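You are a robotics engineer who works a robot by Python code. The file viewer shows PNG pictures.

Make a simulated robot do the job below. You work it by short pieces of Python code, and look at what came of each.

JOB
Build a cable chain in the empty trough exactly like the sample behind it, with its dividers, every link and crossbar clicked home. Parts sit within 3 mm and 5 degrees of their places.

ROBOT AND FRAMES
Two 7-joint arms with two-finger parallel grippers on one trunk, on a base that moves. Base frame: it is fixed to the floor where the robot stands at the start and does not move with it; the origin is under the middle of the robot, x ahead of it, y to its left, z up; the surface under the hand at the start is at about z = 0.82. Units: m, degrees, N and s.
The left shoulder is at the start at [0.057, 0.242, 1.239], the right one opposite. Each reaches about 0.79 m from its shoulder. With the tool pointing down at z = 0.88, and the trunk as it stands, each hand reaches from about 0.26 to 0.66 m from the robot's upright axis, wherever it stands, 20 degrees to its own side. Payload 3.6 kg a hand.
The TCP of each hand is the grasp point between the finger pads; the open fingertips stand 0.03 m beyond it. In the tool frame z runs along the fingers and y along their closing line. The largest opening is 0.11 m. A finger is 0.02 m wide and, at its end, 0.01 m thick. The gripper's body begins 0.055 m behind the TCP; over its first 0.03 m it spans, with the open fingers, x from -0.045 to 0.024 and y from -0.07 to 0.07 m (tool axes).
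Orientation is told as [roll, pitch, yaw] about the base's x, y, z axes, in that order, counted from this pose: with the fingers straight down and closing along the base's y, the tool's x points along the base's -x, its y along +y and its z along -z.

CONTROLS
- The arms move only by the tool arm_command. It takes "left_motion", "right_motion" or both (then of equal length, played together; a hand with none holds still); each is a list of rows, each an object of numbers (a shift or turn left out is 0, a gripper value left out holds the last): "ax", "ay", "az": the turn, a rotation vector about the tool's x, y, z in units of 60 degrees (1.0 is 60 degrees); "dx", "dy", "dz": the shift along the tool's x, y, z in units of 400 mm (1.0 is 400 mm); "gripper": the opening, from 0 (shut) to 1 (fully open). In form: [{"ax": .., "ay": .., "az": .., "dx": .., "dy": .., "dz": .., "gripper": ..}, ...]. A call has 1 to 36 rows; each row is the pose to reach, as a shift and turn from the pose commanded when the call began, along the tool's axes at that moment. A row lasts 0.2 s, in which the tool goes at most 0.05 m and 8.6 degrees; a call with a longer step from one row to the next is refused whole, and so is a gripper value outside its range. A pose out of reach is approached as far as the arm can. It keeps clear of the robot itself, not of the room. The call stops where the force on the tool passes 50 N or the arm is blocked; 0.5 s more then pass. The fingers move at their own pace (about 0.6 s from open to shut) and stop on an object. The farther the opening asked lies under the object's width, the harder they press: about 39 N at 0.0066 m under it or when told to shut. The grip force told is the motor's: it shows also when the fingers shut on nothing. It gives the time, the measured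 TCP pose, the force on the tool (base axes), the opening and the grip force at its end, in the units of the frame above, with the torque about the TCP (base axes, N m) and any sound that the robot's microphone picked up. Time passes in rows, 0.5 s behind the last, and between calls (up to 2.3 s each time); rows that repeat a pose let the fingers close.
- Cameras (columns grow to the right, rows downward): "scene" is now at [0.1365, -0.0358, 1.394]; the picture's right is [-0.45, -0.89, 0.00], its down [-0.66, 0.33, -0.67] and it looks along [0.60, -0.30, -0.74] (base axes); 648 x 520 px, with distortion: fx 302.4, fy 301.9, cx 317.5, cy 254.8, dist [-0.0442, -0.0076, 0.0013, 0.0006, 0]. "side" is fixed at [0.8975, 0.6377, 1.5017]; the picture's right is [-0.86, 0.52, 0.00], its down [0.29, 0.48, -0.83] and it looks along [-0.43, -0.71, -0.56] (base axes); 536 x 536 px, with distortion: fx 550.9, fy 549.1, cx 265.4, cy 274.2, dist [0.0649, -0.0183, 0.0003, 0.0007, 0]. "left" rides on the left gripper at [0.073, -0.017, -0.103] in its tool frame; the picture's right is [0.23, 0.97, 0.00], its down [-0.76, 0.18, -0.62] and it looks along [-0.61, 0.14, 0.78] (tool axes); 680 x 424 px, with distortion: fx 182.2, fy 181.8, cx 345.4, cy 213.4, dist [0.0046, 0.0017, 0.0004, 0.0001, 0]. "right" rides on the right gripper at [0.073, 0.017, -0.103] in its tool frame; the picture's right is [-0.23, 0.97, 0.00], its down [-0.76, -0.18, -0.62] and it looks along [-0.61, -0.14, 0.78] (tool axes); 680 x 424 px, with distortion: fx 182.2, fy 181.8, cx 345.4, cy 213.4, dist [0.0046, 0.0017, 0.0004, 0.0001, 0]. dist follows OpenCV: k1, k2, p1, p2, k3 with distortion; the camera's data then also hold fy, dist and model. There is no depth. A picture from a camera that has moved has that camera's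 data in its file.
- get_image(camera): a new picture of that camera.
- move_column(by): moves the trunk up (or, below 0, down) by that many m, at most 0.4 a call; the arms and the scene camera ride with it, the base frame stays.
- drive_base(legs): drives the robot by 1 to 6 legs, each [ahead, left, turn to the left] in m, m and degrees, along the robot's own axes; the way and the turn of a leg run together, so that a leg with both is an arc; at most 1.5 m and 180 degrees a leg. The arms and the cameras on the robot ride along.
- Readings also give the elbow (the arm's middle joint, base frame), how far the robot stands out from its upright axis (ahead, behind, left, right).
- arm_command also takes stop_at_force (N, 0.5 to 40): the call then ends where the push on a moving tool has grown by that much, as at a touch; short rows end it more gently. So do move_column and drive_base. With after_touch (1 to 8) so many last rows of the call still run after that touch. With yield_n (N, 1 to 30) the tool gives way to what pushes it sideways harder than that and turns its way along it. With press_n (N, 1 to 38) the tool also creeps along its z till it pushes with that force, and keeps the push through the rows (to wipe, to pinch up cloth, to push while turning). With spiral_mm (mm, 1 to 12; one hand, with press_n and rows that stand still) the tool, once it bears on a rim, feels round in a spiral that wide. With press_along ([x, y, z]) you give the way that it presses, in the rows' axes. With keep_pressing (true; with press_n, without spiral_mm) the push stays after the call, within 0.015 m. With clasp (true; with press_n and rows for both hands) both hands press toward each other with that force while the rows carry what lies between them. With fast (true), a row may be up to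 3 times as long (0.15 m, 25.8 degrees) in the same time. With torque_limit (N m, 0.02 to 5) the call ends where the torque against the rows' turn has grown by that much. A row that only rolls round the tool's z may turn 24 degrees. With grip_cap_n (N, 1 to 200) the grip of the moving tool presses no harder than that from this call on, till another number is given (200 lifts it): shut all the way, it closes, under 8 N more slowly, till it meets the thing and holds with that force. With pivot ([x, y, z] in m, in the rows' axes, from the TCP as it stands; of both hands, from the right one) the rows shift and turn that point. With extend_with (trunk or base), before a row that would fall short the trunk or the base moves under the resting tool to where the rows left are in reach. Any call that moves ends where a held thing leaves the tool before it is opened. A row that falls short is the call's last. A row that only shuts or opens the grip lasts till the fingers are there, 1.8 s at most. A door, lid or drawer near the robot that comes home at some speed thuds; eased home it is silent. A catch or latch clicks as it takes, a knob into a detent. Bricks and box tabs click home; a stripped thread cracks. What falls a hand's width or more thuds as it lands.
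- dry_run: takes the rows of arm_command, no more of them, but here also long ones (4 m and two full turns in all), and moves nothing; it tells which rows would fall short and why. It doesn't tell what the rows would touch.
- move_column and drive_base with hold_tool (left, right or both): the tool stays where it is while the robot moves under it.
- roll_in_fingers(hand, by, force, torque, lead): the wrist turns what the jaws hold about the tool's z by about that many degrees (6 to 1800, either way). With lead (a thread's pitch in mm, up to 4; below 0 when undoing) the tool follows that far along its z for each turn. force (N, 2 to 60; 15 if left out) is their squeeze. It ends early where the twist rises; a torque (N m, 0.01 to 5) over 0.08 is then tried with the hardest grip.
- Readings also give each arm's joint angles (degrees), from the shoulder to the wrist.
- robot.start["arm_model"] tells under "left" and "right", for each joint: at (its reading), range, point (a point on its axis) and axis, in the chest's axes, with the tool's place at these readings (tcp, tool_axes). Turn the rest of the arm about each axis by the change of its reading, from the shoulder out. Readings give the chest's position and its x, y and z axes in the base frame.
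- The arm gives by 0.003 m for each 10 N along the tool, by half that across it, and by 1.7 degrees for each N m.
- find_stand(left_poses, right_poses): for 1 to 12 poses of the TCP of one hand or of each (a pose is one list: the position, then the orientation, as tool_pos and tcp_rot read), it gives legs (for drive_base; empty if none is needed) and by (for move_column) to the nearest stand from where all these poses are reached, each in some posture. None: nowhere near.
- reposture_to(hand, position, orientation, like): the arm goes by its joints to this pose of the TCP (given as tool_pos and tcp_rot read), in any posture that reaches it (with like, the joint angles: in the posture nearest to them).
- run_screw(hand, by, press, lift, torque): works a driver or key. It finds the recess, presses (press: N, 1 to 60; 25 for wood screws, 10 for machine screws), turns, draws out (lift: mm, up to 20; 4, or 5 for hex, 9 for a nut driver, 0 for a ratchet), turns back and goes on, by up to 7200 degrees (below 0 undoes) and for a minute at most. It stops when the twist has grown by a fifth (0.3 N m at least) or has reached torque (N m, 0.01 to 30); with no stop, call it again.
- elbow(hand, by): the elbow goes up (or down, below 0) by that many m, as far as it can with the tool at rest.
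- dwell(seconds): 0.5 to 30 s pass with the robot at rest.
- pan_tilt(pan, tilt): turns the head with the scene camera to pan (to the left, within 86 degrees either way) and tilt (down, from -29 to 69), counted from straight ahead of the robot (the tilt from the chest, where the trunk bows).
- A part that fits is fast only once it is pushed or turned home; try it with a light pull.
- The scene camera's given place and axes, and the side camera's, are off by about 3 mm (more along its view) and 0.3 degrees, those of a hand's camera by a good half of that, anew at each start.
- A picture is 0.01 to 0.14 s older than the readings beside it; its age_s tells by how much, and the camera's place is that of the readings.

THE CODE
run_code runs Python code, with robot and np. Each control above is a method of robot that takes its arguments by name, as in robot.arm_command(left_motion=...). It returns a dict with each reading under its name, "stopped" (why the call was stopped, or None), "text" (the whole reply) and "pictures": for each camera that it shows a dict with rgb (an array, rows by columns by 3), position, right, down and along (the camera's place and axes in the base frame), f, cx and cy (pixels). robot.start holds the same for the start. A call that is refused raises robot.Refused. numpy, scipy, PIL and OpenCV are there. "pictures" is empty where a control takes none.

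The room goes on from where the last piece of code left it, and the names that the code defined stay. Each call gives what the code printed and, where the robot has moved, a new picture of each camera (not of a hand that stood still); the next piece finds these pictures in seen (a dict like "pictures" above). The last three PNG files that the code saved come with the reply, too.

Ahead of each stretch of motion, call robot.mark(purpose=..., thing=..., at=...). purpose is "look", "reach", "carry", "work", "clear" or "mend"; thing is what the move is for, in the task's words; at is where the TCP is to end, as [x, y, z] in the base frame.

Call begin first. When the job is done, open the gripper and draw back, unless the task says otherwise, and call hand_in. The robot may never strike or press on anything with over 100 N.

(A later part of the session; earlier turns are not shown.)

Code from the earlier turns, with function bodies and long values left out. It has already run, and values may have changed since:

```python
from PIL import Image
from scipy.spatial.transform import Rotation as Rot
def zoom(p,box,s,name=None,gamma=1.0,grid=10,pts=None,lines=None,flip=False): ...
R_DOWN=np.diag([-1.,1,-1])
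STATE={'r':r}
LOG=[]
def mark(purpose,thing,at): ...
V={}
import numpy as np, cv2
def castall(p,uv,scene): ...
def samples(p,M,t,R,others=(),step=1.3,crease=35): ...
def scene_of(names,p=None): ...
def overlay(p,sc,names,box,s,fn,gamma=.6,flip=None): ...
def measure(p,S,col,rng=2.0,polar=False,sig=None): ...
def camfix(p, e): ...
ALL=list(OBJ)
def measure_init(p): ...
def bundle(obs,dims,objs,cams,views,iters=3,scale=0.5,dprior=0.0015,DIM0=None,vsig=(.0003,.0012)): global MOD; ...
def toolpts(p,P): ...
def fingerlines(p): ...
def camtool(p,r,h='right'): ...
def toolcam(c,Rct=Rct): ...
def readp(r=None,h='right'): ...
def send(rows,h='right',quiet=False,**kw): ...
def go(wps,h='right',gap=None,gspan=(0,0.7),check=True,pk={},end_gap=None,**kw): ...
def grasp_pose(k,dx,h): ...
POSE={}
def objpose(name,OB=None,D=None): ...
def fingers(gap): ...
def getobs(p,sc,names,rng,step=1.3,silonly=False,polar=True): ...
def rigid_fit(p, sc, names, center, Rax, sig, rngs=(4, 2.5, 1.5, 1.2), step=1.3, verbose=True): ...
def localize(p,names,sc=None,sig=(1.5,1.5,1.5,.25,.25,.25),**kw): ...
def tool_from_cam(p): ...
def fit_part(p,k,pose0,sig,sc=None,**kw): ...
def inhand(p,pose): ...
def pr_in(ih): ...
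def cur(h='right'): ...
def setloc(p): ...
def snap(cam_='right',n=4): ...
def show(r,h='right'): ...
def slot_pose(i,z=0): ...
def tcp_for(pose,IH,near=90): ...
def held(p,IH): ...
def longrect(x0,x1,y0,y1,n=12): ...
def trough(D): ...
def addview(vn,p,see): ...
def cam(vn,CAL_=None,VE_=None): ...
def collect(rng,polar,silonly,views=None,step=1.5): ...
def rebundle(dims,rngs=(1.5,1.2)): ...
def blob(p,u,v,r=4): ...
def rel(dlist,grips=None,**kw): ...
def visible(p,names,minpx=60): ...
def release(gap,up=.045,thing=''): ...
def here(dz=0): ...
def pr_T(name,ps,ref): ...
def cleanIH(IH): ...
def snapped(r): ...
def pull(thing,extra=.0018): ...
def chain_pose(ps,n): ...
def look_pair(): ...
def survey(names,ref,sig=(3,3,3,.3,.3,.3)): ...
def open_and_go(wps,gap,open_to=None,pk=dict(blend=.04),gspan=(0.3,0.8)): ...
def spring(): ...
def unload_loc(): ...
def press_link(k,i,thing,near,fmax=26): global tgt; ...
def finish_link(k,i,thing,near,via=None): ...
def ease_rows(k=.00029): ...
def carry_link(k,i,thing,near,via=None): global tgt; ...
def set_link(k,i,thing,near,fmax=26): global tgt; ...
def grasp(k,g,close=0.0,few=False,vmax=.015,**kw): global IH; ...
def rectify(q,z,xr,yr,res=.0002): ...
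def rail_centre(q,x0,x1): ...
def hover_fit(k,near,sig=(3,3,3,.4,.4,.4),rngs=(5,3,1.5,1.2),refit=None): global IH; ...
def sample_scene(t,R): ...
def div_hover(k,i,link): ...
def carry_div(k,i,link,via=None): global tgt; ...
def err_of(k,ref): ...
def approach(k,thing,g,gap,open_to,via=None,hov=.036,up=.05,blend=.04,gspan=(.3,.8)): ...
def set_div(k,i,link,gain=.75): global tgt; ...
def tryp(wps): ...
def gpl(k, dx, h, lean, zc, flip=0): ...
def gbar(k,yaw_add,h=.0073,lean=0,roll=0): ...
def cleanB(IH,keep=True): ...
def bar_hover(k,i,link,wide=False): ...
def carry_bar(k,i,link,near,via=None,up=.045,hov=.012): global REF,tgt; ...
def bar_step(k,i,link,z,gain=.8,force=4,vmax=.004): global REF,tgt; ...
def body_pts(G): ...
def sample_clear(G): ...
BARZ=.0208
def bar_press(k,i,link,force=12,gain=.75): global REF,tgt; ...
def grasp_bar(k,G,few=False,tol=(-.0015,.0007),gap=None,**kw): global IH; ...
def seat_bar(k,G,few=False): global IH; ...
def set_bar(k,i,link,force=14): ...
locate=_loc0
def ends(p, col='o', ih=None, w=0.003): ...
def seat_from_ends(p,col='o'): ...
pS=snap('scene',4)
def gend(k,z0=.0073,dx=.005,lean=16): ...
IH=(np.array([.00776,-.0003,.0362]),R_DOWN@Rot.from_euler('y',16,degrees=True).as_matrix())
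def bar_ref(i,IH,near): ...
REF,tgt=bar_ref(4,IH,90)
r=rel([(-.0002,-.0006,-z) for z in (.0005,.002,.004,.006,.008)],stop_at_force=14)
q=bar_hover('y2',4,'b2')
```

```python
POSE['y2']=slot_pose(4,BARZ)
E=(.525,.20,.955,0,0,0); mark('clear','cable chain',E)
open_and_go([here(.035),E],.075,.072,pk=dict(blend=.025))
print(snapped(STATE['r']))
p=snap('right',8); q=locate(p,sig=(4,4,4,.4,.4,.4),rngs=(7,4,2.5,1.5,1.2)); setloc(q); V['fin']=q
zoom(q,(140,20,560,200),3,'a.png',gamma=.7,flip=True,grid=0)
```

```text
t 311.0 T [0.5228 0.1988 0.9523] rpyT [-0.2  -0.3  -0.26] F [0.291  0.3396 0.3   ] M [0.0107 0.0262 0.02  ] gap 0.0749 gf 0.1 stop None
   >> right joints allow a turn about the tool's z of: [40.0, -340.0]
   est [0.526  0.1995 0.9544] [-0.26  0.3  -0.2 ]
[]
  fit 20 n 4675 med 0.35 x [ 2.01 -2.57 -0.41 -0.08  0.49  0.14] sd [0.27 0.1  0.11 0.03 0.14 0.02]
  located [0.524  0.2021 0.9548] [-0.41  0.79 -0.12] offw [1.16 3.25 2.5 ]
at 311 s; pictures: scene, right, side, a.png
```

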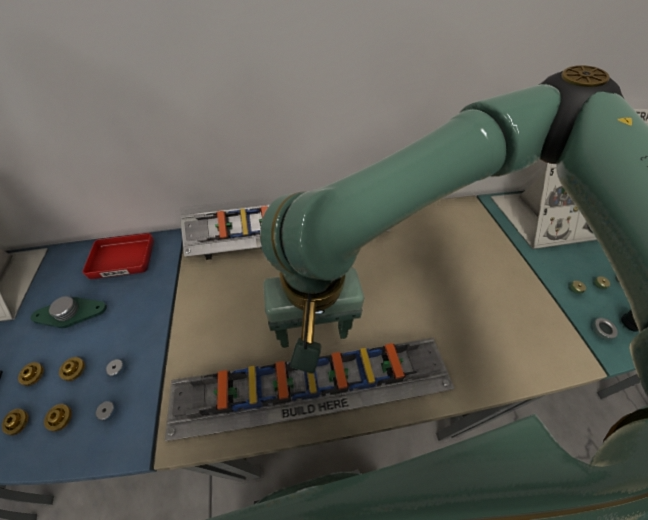

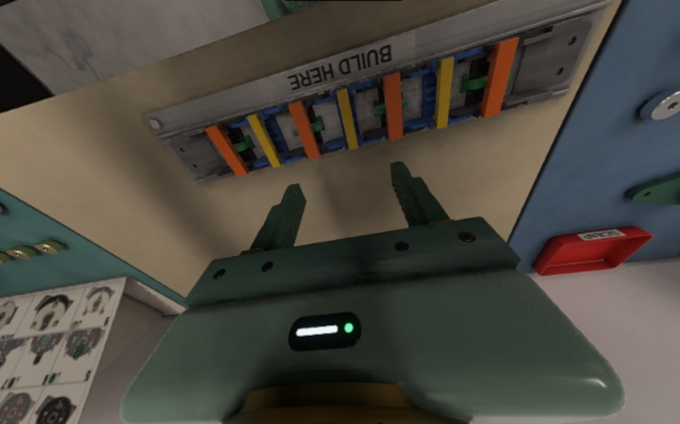

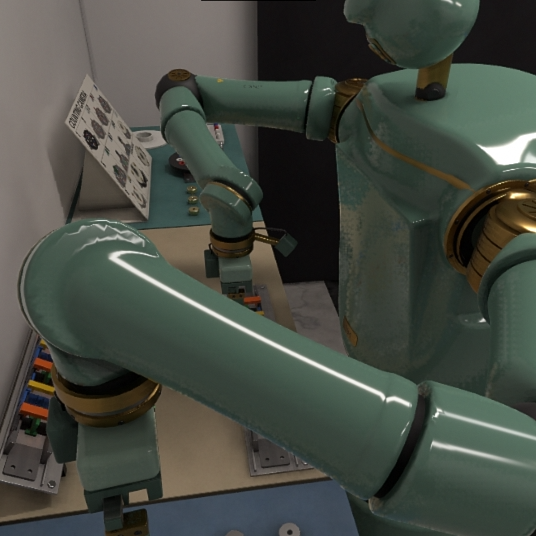

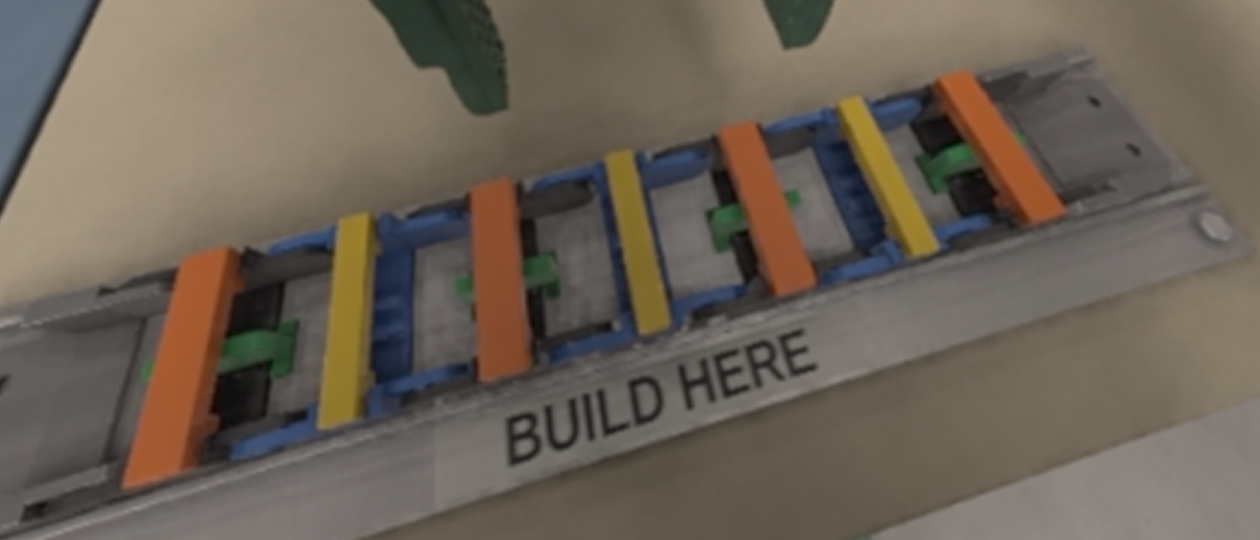

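```python
for k in ['k1','b1','k2','b2','k3','b3','k4','end','g1','g2','g3','g4','o2','y1','o1','y2','o4','y3','o3']:
    try:
        ps=fit_part(q,k,POSE[k],(1.5,1.5,1.5,2,2,2),rngs=(2.5,1.5,1.2),verbose=False); pr_T(k,ps,POSE[k])
    except Exception as e: print(k,'no fit',e)
overlay(q,scene_of(ALL,q),[k for k in ALL if k!='trough'],(160,10,600,200),3,'a.png')
# sample and built chain in the scene picture taken when the arm was away
a=zoom(pS,(175,185,395,265),5,gamma=.8,grid=0); p2=snap('scene',6); b=zoom(p2,(160,330,460,445),3.67,gamma=.7,grid=0)
im=Image.new('RGB',(1101,a.size[1]+b.size[1])); im.paste(a,(0,0)); im.paste(b,(0,a.size[1])); im.save('b.png')
print([l for l in LOG if 'heard' in str(l)][-25:] if isinstance(LOG,list) and len(str(LOG[-1]))<400 else len(LOG))
```

```text
k1 off (mm, own axes) [-0.64  0.64  1.52] rot [ 0.72 -0.15  0.87]
   b1 off (mm, own axes) [ 0.16 -0.13  0.04] rot [ 0.05 -0.21  0.06]
   k2 off (mm, own axes) [0.16 0.26 0.59] rot [ 0.62 -0.52  0.44]
   b2 off (mm, own axes) [-0.07 -0.37 -0.02] rot [-0.03  0.81 -0.42]
   k3 off (mm, own axes) [-0.04  0.56  0.74] rot [ 1.18  0.76 -0.1 ]
   b3 off (mm, own axes) [0.09 0.1  0.28] rot [ 0.22  1.17 -0.28]
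   k4 off (mm, own axes) [ 0.25  0.47 -0.45] rot [ 0.98 -0.1  -0.05]
   end off (mm, own axes) [ 0.12 -0.07  0.13] rot [-0.21 -0.3   0.6 ]
   g1 off (mm, own axes) [-0.28  0.23  0.07] rot [ 0.62 -0.26  0.42]
   g2 off (mm, own axes) [-0.41  0.   -0.06] rot [-0.15 -0.11  0.47]
   g3 off (mm, own axes) [ 0.54 -0.09  0.  ] rot [ 0.1   0.07 -0.15]
   g4 off (mm, own axes) [-0.13 -0.07  0.13] rot [ 0.54  0.19 -0.41]
   o2 off (mm, own axes) [-0.2   0.21  0.44] rot [-0.73  0.22  0.26]
   y1 off (mm, own axes) [-0.57  0.17  0.63] rot [-0.49  1.74  0.45]
   o1 off (mm, own axes) [-0.6   0.36  1.52] rot [-0.58  2.24  0.42]
   y2 off (mm, own axes) [-0.27 -0.05  0.37] rot [-0.26 -0.06 -0.07]
   o4 off (mm, own axes) [0.32 0.25 0.62] rot [-0.63 -0.72  0.46]
   y3 off (mm, own axes) [0.53 0.45 0.48] rot [-0.5  -0.7   0.01]
   o3 off (mm, own axes) [0.17 0.27 0.4 ] rot [-0.16  0.45  0.41]
130
at 311 s; pictures: a.png, b.png
```

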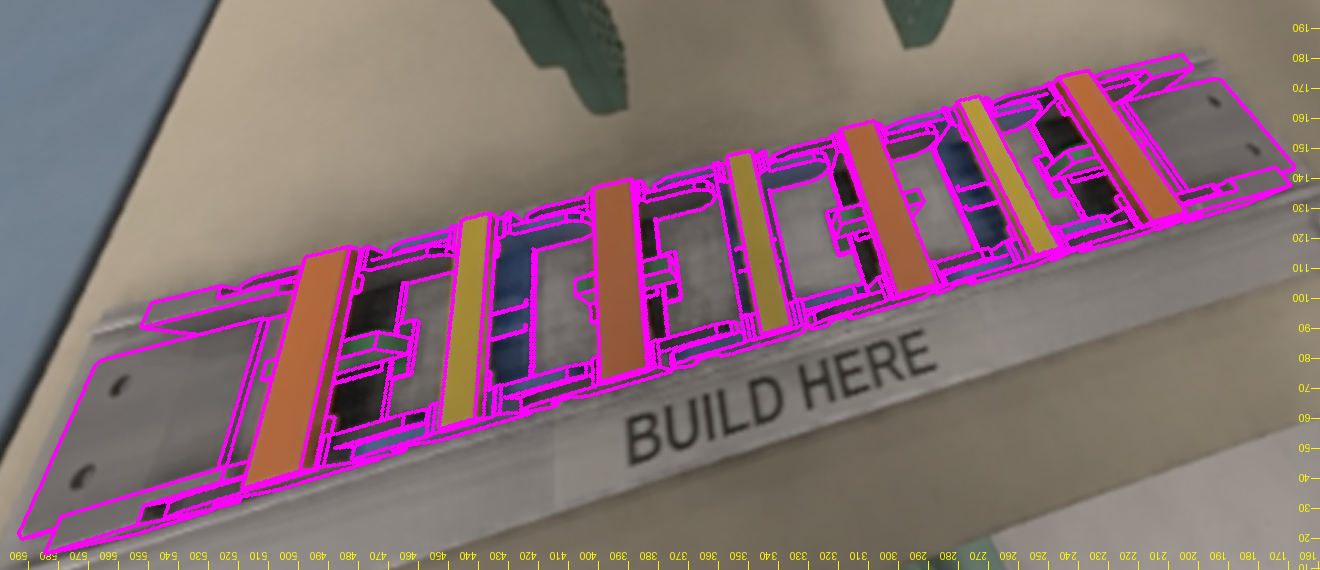

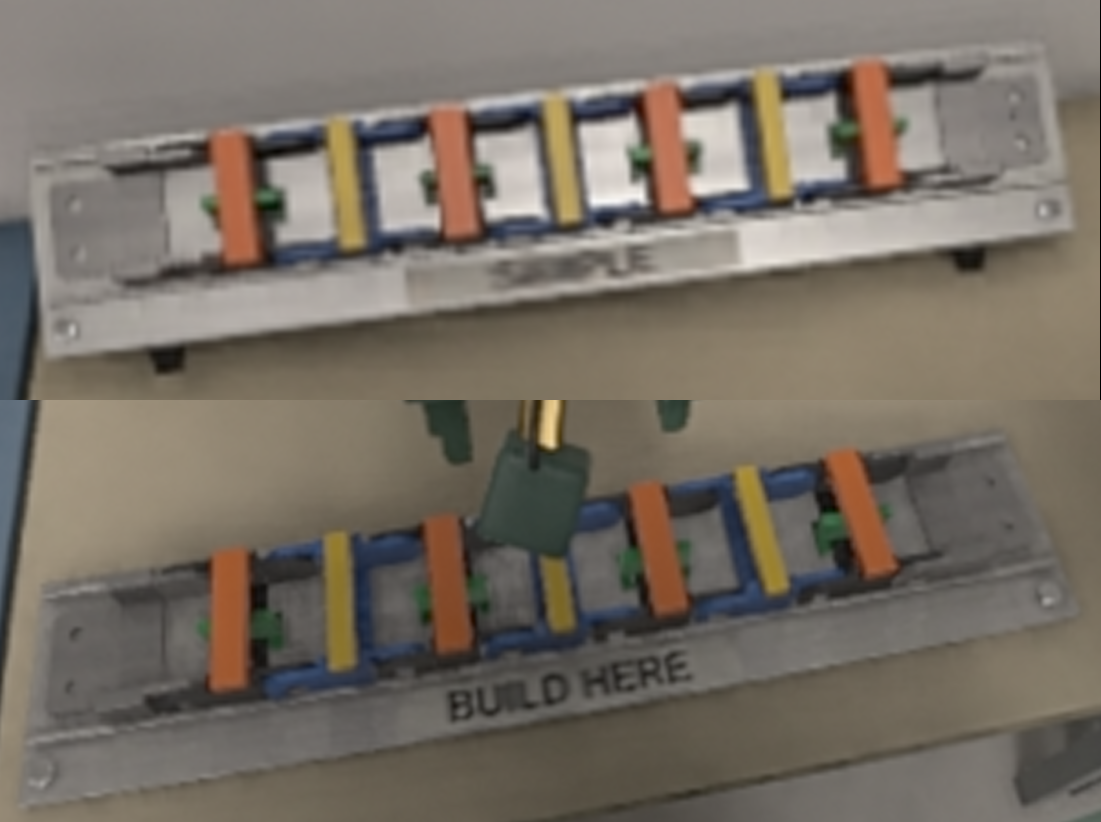

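```python
import re
for i,l in enumerate(LOG):
    t=l['text'] if isinstance(l,dict) and 'text' in l else str(l)
    m=re.findall(r'heard: [^\n\\|]*',t)
    if m: print(i,m)
for k in ('o2','y1','o1','y2','o4','y3','o3'):
    ps=fit_part(q,k,slot_pose({'o2':1,'y1':2,'o1':3,'y2':4,'o4':5,'y3':6,'o3':7}[k],BARZ),(.3,.3,1.5,.3,.3,.3),rngs=(2,1.2),verbose=False); print(k,'height over the trough floor, mm',round(1000*(ps[0][2]-slot_pose(1)[0][2])+12,2))
ps=fit_part(q,'k1',POSE['k1'],(.3,.3,1.5,.3,.3,.3),rngs=(1.5,1.2)); pr_T('k1',ps,POSE['k1'])
zoom(p2,(165,360,305,440),8,'a.png',gamma=.55,grid=0)
```

```text
angles\': [60.2, 4.5, -81.9, 108.4, 102.8, -132.4, 59.8], \'right_elbow\': [0.4928, -0.1767, 0.9969], "right joints allow a turn about the tool\'s z of": [120.0, -240.0], \'trunk travel left (down, up)\': [-0.304, 0.459], \'robot x, y, heading\': [0.254, 0.1461, -17.6], \'stands out\': [0.549, 0.32, 0.567, 0.305], \'chest position\': [0.3104, 0.1278, 1.1913], \'chest axes\': [[0.943, -0.2976, -0.149], [0.301, 0.9536, 0.0002], [0.142, -0.045, 0.9888]], \'head pan, tilt\': [-15.0, 50.1], \'heard\': \'snap\'})']
17 ['heard: snap", \'clock\': 51.8, \'left_tool_pos\': [0.8409, 0.3511, 1.1214], \'left_tcp_rot\': [0.0, 0.1, -17.5], \'left_contact_force\': [-0.1, 0.1, -0.8], \'left_ft_torque\': [0.0, 0.02, -0.03], \'left_finger_gap\': 0.1101, \'left_finger_force\': 0.0, \'left_joint angles\': [105.8, 60.4, -77.4, 92.6, -138.9, 139.6, 159.9], \'left_elbow\': [0.6395, 0.5472, 1.2151], \'right_tool_pos\': [0.5547, 0.0517, 0.8606], \'right_tcp_rot\': [0.1, -0.1, 67.5], \'right_contact_force\': [1.2, -4.8, 21.4], \'right_ft_torque\': [-0.1, 0.21, -0.1], \'right_finger_gap\': 0.0554, \'right_finger_force\': 39.5, \'right_joint angles\': [58.2, 12.6, -80.7, 116.6, 103.0, -133.7, 60.2],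 \'right_elbow\': [0.4646, -0.2172, 0.9929], "right joints allow a turn about the tool\'s z of": [110.0, -240.0], \'trunk travel left (down, up)\': [-0.303, 0.46], \'robot x, y, heading\': [0.2539, 0.1461, -17.6], \'stands out\': [0.549, 0.32, 0.567, 0.344], \'chest position\': [0.3112, 0.1282, 1.1911], \'chest axes\': [[0.943, -0.2976, -0.1488], [0.301, 0.9536, 0.0003], [0.1418, -0.0451, 0.9889]], \'head pan, tilt\': [-15.0, 50.1], \'heard\': \'snap\'})']
19 ['heard: pop, pop", \'clock\': 53.8, \'left_tool_pos\': [0.8421, 0.3512, 1.12], \'left_tcp_rot\': [0.0, 0.1, -17.5], \'left_contact_force\': [-0.6, 0.8, 0.0], \'left_ft_torque\': [-0.01, 0.0, -0.01], \'left_finger_gap\': 0.1101, \'left_finger_force\': 0.1, \'left_joint angles\': [105.9, 60.4, -77.5, 92.7, -138.9, 139.7, 159.8], \'left_elbow\': [0.6395, 0.5472, 1.2151], \'right_tool_pos\': [0.5547, 0.0522, 0.8631], \'right_tcp_rot\': [0.1, -0.2, 67.6], \'right_contact_force\': [0.7, -0.1, -0.4], \'right_ft_torque\': [0.08, 0.0, 0.02], \'right_finger_gap\': 0.0553, \'right_finger_force\': 39.5, \'right_joint angles\': [58.8, 12.7, -80.9, 117.0, 103.4, -133.4, 60.3], \'right_elbow\': [0.4716, -0.2162, 0.9924], "right joints allow a turn about the tool\'s z of": [110.0, -240.0], \'trunk travel left (down, up)\': [-0.303, 0.46], \'robot x, y, heading\': [0.2539, 0.1461, -17.6], \'stands out\': [0.55, 0.32, 0.568, 0.345], \'chest position\': [0.3116, 0.1281, 1.1913], \'chest axes\': [[0.9429, -0.2976, -0.1497], [0.301, 0.9536, -0.0002], [0.1428, -0.0449, 0.9887]], \'head pan, tilt\': [-15.0, 50.1], \'heard\': \'pop, pop\'})']
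24 ['heard: snap", \'clock\': 61.9, \'left_tool_pos\': [0.842, 0.3518, 1.1204], \'left_tcp_rot\': [0.0, 0.1, -17.5], \'left_contact_force\': [0.5, 0.1, 0.7], \'left_ft_torque\': [0.01, 0.0, 0.0], \'left_finger_gap\': 0.1101, \'left_finger_force\': 0.1, \'left_joint angles\': [105.8, 60.3, -77.4, 92.6, -138.9, 139.6, 159.9], \'left_elbow\': [0.6414, 0.5424, 1.2185], \'right_tool_pos\': [0.591, 0.1389, 0.8611], \'right_tcp_rot\': [-0.2, 0.7, 67.5], \'right_contact_force\': [-0.2, -1.0, 23.7], \'right_ft_torque\': [-0.36, 0.2, 0.02], \'right_finger_gap\': 0.0552, \'right_finger_force\': 39.3, \'right_joint angles\': [60.1, -4.7, -81.9, 97.6, 100.6, -132.2, 58.1], \'right_elbow\': [0.5027, -0.1295, 1.0023], "right joints allow a turn about the tool\'s z of": [120.0, -230.0], \'trunk travel left (down, up)\': [-0.304, 0.459], \'robot x, y, heading\': [0.2539, 0.146, -17.6], \'stands out\': [0.549, 0.32, 0.567, 0.299], \'chest position\': [0.3095, 0.1281, 1.1914], \'chest axes\': [[0.943, -0.2978, -0.1486], [0.3011, 0.9536, 0.0001], [0.1417, -0.0449, 0.9889]], \'head pan, tilt\': [-15.0, 50.1], \'heard\': \'snap\'})']
27 ['heard: snap']
32 ['heard: snap", \'clock\': 81.6, \'left_tool_pos\': [0.8417, 0.3524, 1.1207], \'left_tcp_rot\': [0.0, 0.1, -17.5], \'left_contact_force\': [-1.4, -0.3, -0.8], \'left_ft_torque\': [0.01, 0.01, 0.03], \'left_finger_gap\': 0.1101, \'left_finger_force\': 0.1, \'left_joint angles\': [105.5, 60.3, -77.4, 92.6, -138.9, 139.4, 160.0], \'left_elbow\': [0.6409, 0.546, 1.2169], \'right_tool_pos\': [0.5382, 0.0112, 0.8638], \'right_tcp_rot\': [0.0, 0.2, 67.3], \'right_contact_force\': [4.6, -3.2, 25.1], \'right_ft_torque\': [-0.28, 0.01, -0.13], \'right_finger_gap\': 0.0553, \'right_finger_force\': 39.3, \'right_joint angles\': [56.5, 20.7, -78.9, 123.8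, 103.7, -134.5, 59.1], \'right_elbow\': [0.4437, -0.2563, 0.9914], "right joints allow a turn about the tool\'s z of": [120.0, -240.0], \'trunk travel left (down, up)\': [-0.305, 0.458], \'robot x, y, heading\': [0.2539, 0.1461, -17.6], \'stands out\': [0.55, 0.32, 0.568, 0.388], \'chest position\': [0.3104, 0.1292, 1.1916], \'chest axes\': [[0.9431, -0.2976, -0.1483], [0.3009, 0.9536, -0.0002], [0.1415, -0.0444, 0.9889]], \'head pan, tilt\': [-15.0, 50.1], \'heard\': \'snap\'})']
39 ['heard: snap", \'clock\': 102.1, \'left_tool_pos\': [0.8428, 0.3521, 1.1204], \'left_tcp_rot\': [0.0, 0.1, -17.5], \'left_contact_force\': [1.1, -0.1, -0.4], \'left_ft_torque\': [-0.01, -0.03, 0.04], \'left_finger_gap\': 0.1101, \'left_finger_force\': 0.1, \'left_joint angles\': [105.5, 60.3, -77.3, 92.6, -138.9, 139.4, 160.0], \'left_elbow\': [0.641, 0.5475, 1.221], \'right_tool_pos\': [0.5185, -0.0324, 0.8614], \'right_tcp_rot\': [0.2, -0.2, 67.6], \'right_contact_force\': [-0.3, -4.5, 22.5], \'right_ft_torque\': [-0.13, 0.32, 0.05], \'right_finger_gap\': 0.0552, \'right_finger_force\': 39.2, \'right_joint angles\': [54.9, 30.2, -77.5, 130.0, 101.6, -131.1, 53.5], \'right_elbow\': [0.4102, -0.2942, 0.9992], "right joints allow a turn about the tool\'s z of": [120.0, -230.0], \'trunk travel left (down, up)\': [-0.305, 0.458], \'robot x, y, heading\': [0.2539, 0.1461, -17.6], \'stands out\': [0.549, 0.32, 0.567, 0.439], \'chest position\': [0.3106, 0.1284, 1.1926], \'chest axes\': [[0.9431, -0.2978, -0.148], [0.3011, 0.9536, -0.0001], [0.1412, -0.0444, 0.989]], \'head pan, tilt\': [-15.0, 50.1], \'heard\': \'snap\'})']
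44 ['heard: snap']
53 ['heard: snap']
58 ['heard: snap", \'clock\': 152.0, \'left_tool_pos\': [0.8421, 0.3515, 1.1207], \'left_tcp_rot\': [0.0, 0.1, -17.5], \'left_contact_force\': [0.0, -0.3, 0.1], \'left_ft_torque\': [0.01, -0.01, 0.01], \'left_finger_gap\': 0.1101, \'left_finger_force\': 0.1, \'left_joint angles\': [105.5, 60.3, -77.3, 92.6, -138.9, 139.3, 160.0], \'left_elbow\': [0.6417, 0.5462, 1.2187], \'right_tool_pos\': [0.4659, -0.1589, 0.8616], \'right_tcp_rot\': [0.0, -0.4, 67.7], \'right_contact_force\': [-3.1, -2.9, 22.1], \'right_ft_torque\': [0.09, -0.07, -0.08], \'right_finger_gap\': 0.0551, \'right_finger_force\': 38.8, \'right_joint angles\': [40.4, 59.3, -61.7, 141.2, 93.7, -116.6, 26.7], \'right_elbow\': [0.2774, -0.3821, 1.0428], "right joints allow a turn about the tool\'s z of": [140.0, -200.0], \'trunk travel left (down, up)\': [-0.305, 0.458], \'robot x, y, heading\': [0.2539, 0.146, -17.6], \'stands out\': [0.549, 0.32, 0.568, 0.566], \'chest position\': [0.3099, 0.1284, 1.1915], \'chest axes\': [[0.9431, -0.2979, -0.1479], [0.3012, 0.9536, -0.0002], [0.1411, -0.0443, 0.989]], \'head pan, tilt\': [-15.0, 50.1], \'heard\': \'snap\'})']
88 ['heard: snap']
98 ['heard: snap']
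104 ['heard: snap']
110 ['heard: snap']
115 ['heard: snap']
121 ['heard: snap']
128 ['heard: snap']
o2 height over the trough floor, mm 33.25
y1 height over the trough floor, mm 32.94
o1 height over the trough floor, mm 33.57
y2 height over the trough floor, mm 33.41
o4 height over the trough floor, mm 32.98
y3 height over the trough floor, mm 32.57
o3 height over the trough floor, mm 32.89
  fit ['k1'] n 416 med 0.39 x [-0.09  0.2   0.46  0.19  0.02  0.3 ] sd [0.23 0.11 0.4  0.23 0.27 0.17]
   k1 off (mm, own axes) [-0.09  0.2   0.46] rot [0.19 0.01 0.3 ]
at 311 s; pictures: a.png
```

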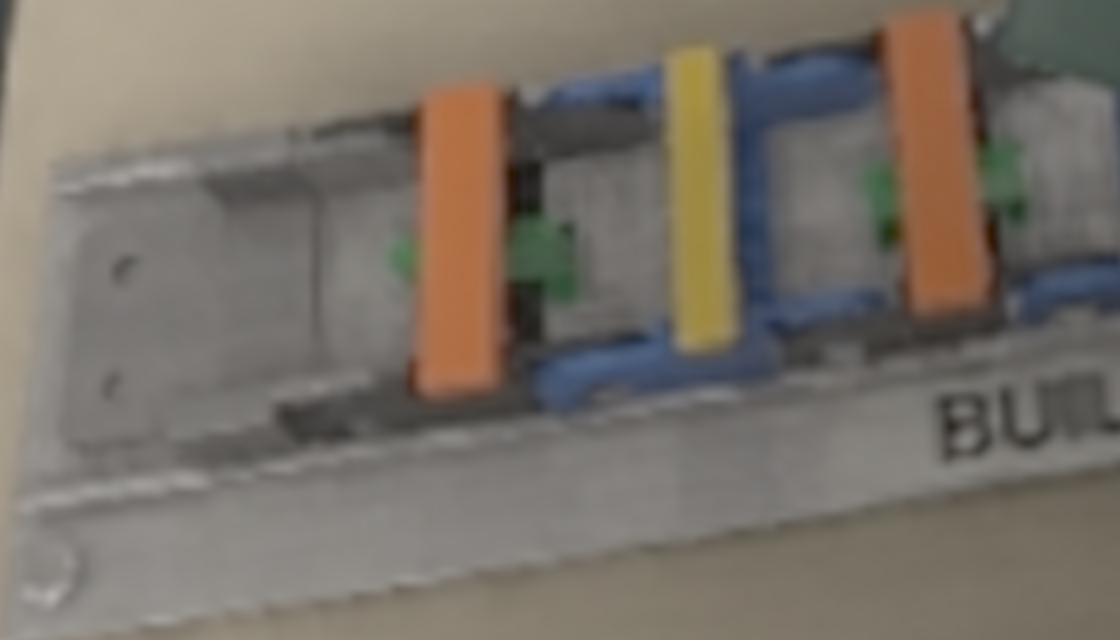

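Request:
hand_in()

```text
Handed in.
```

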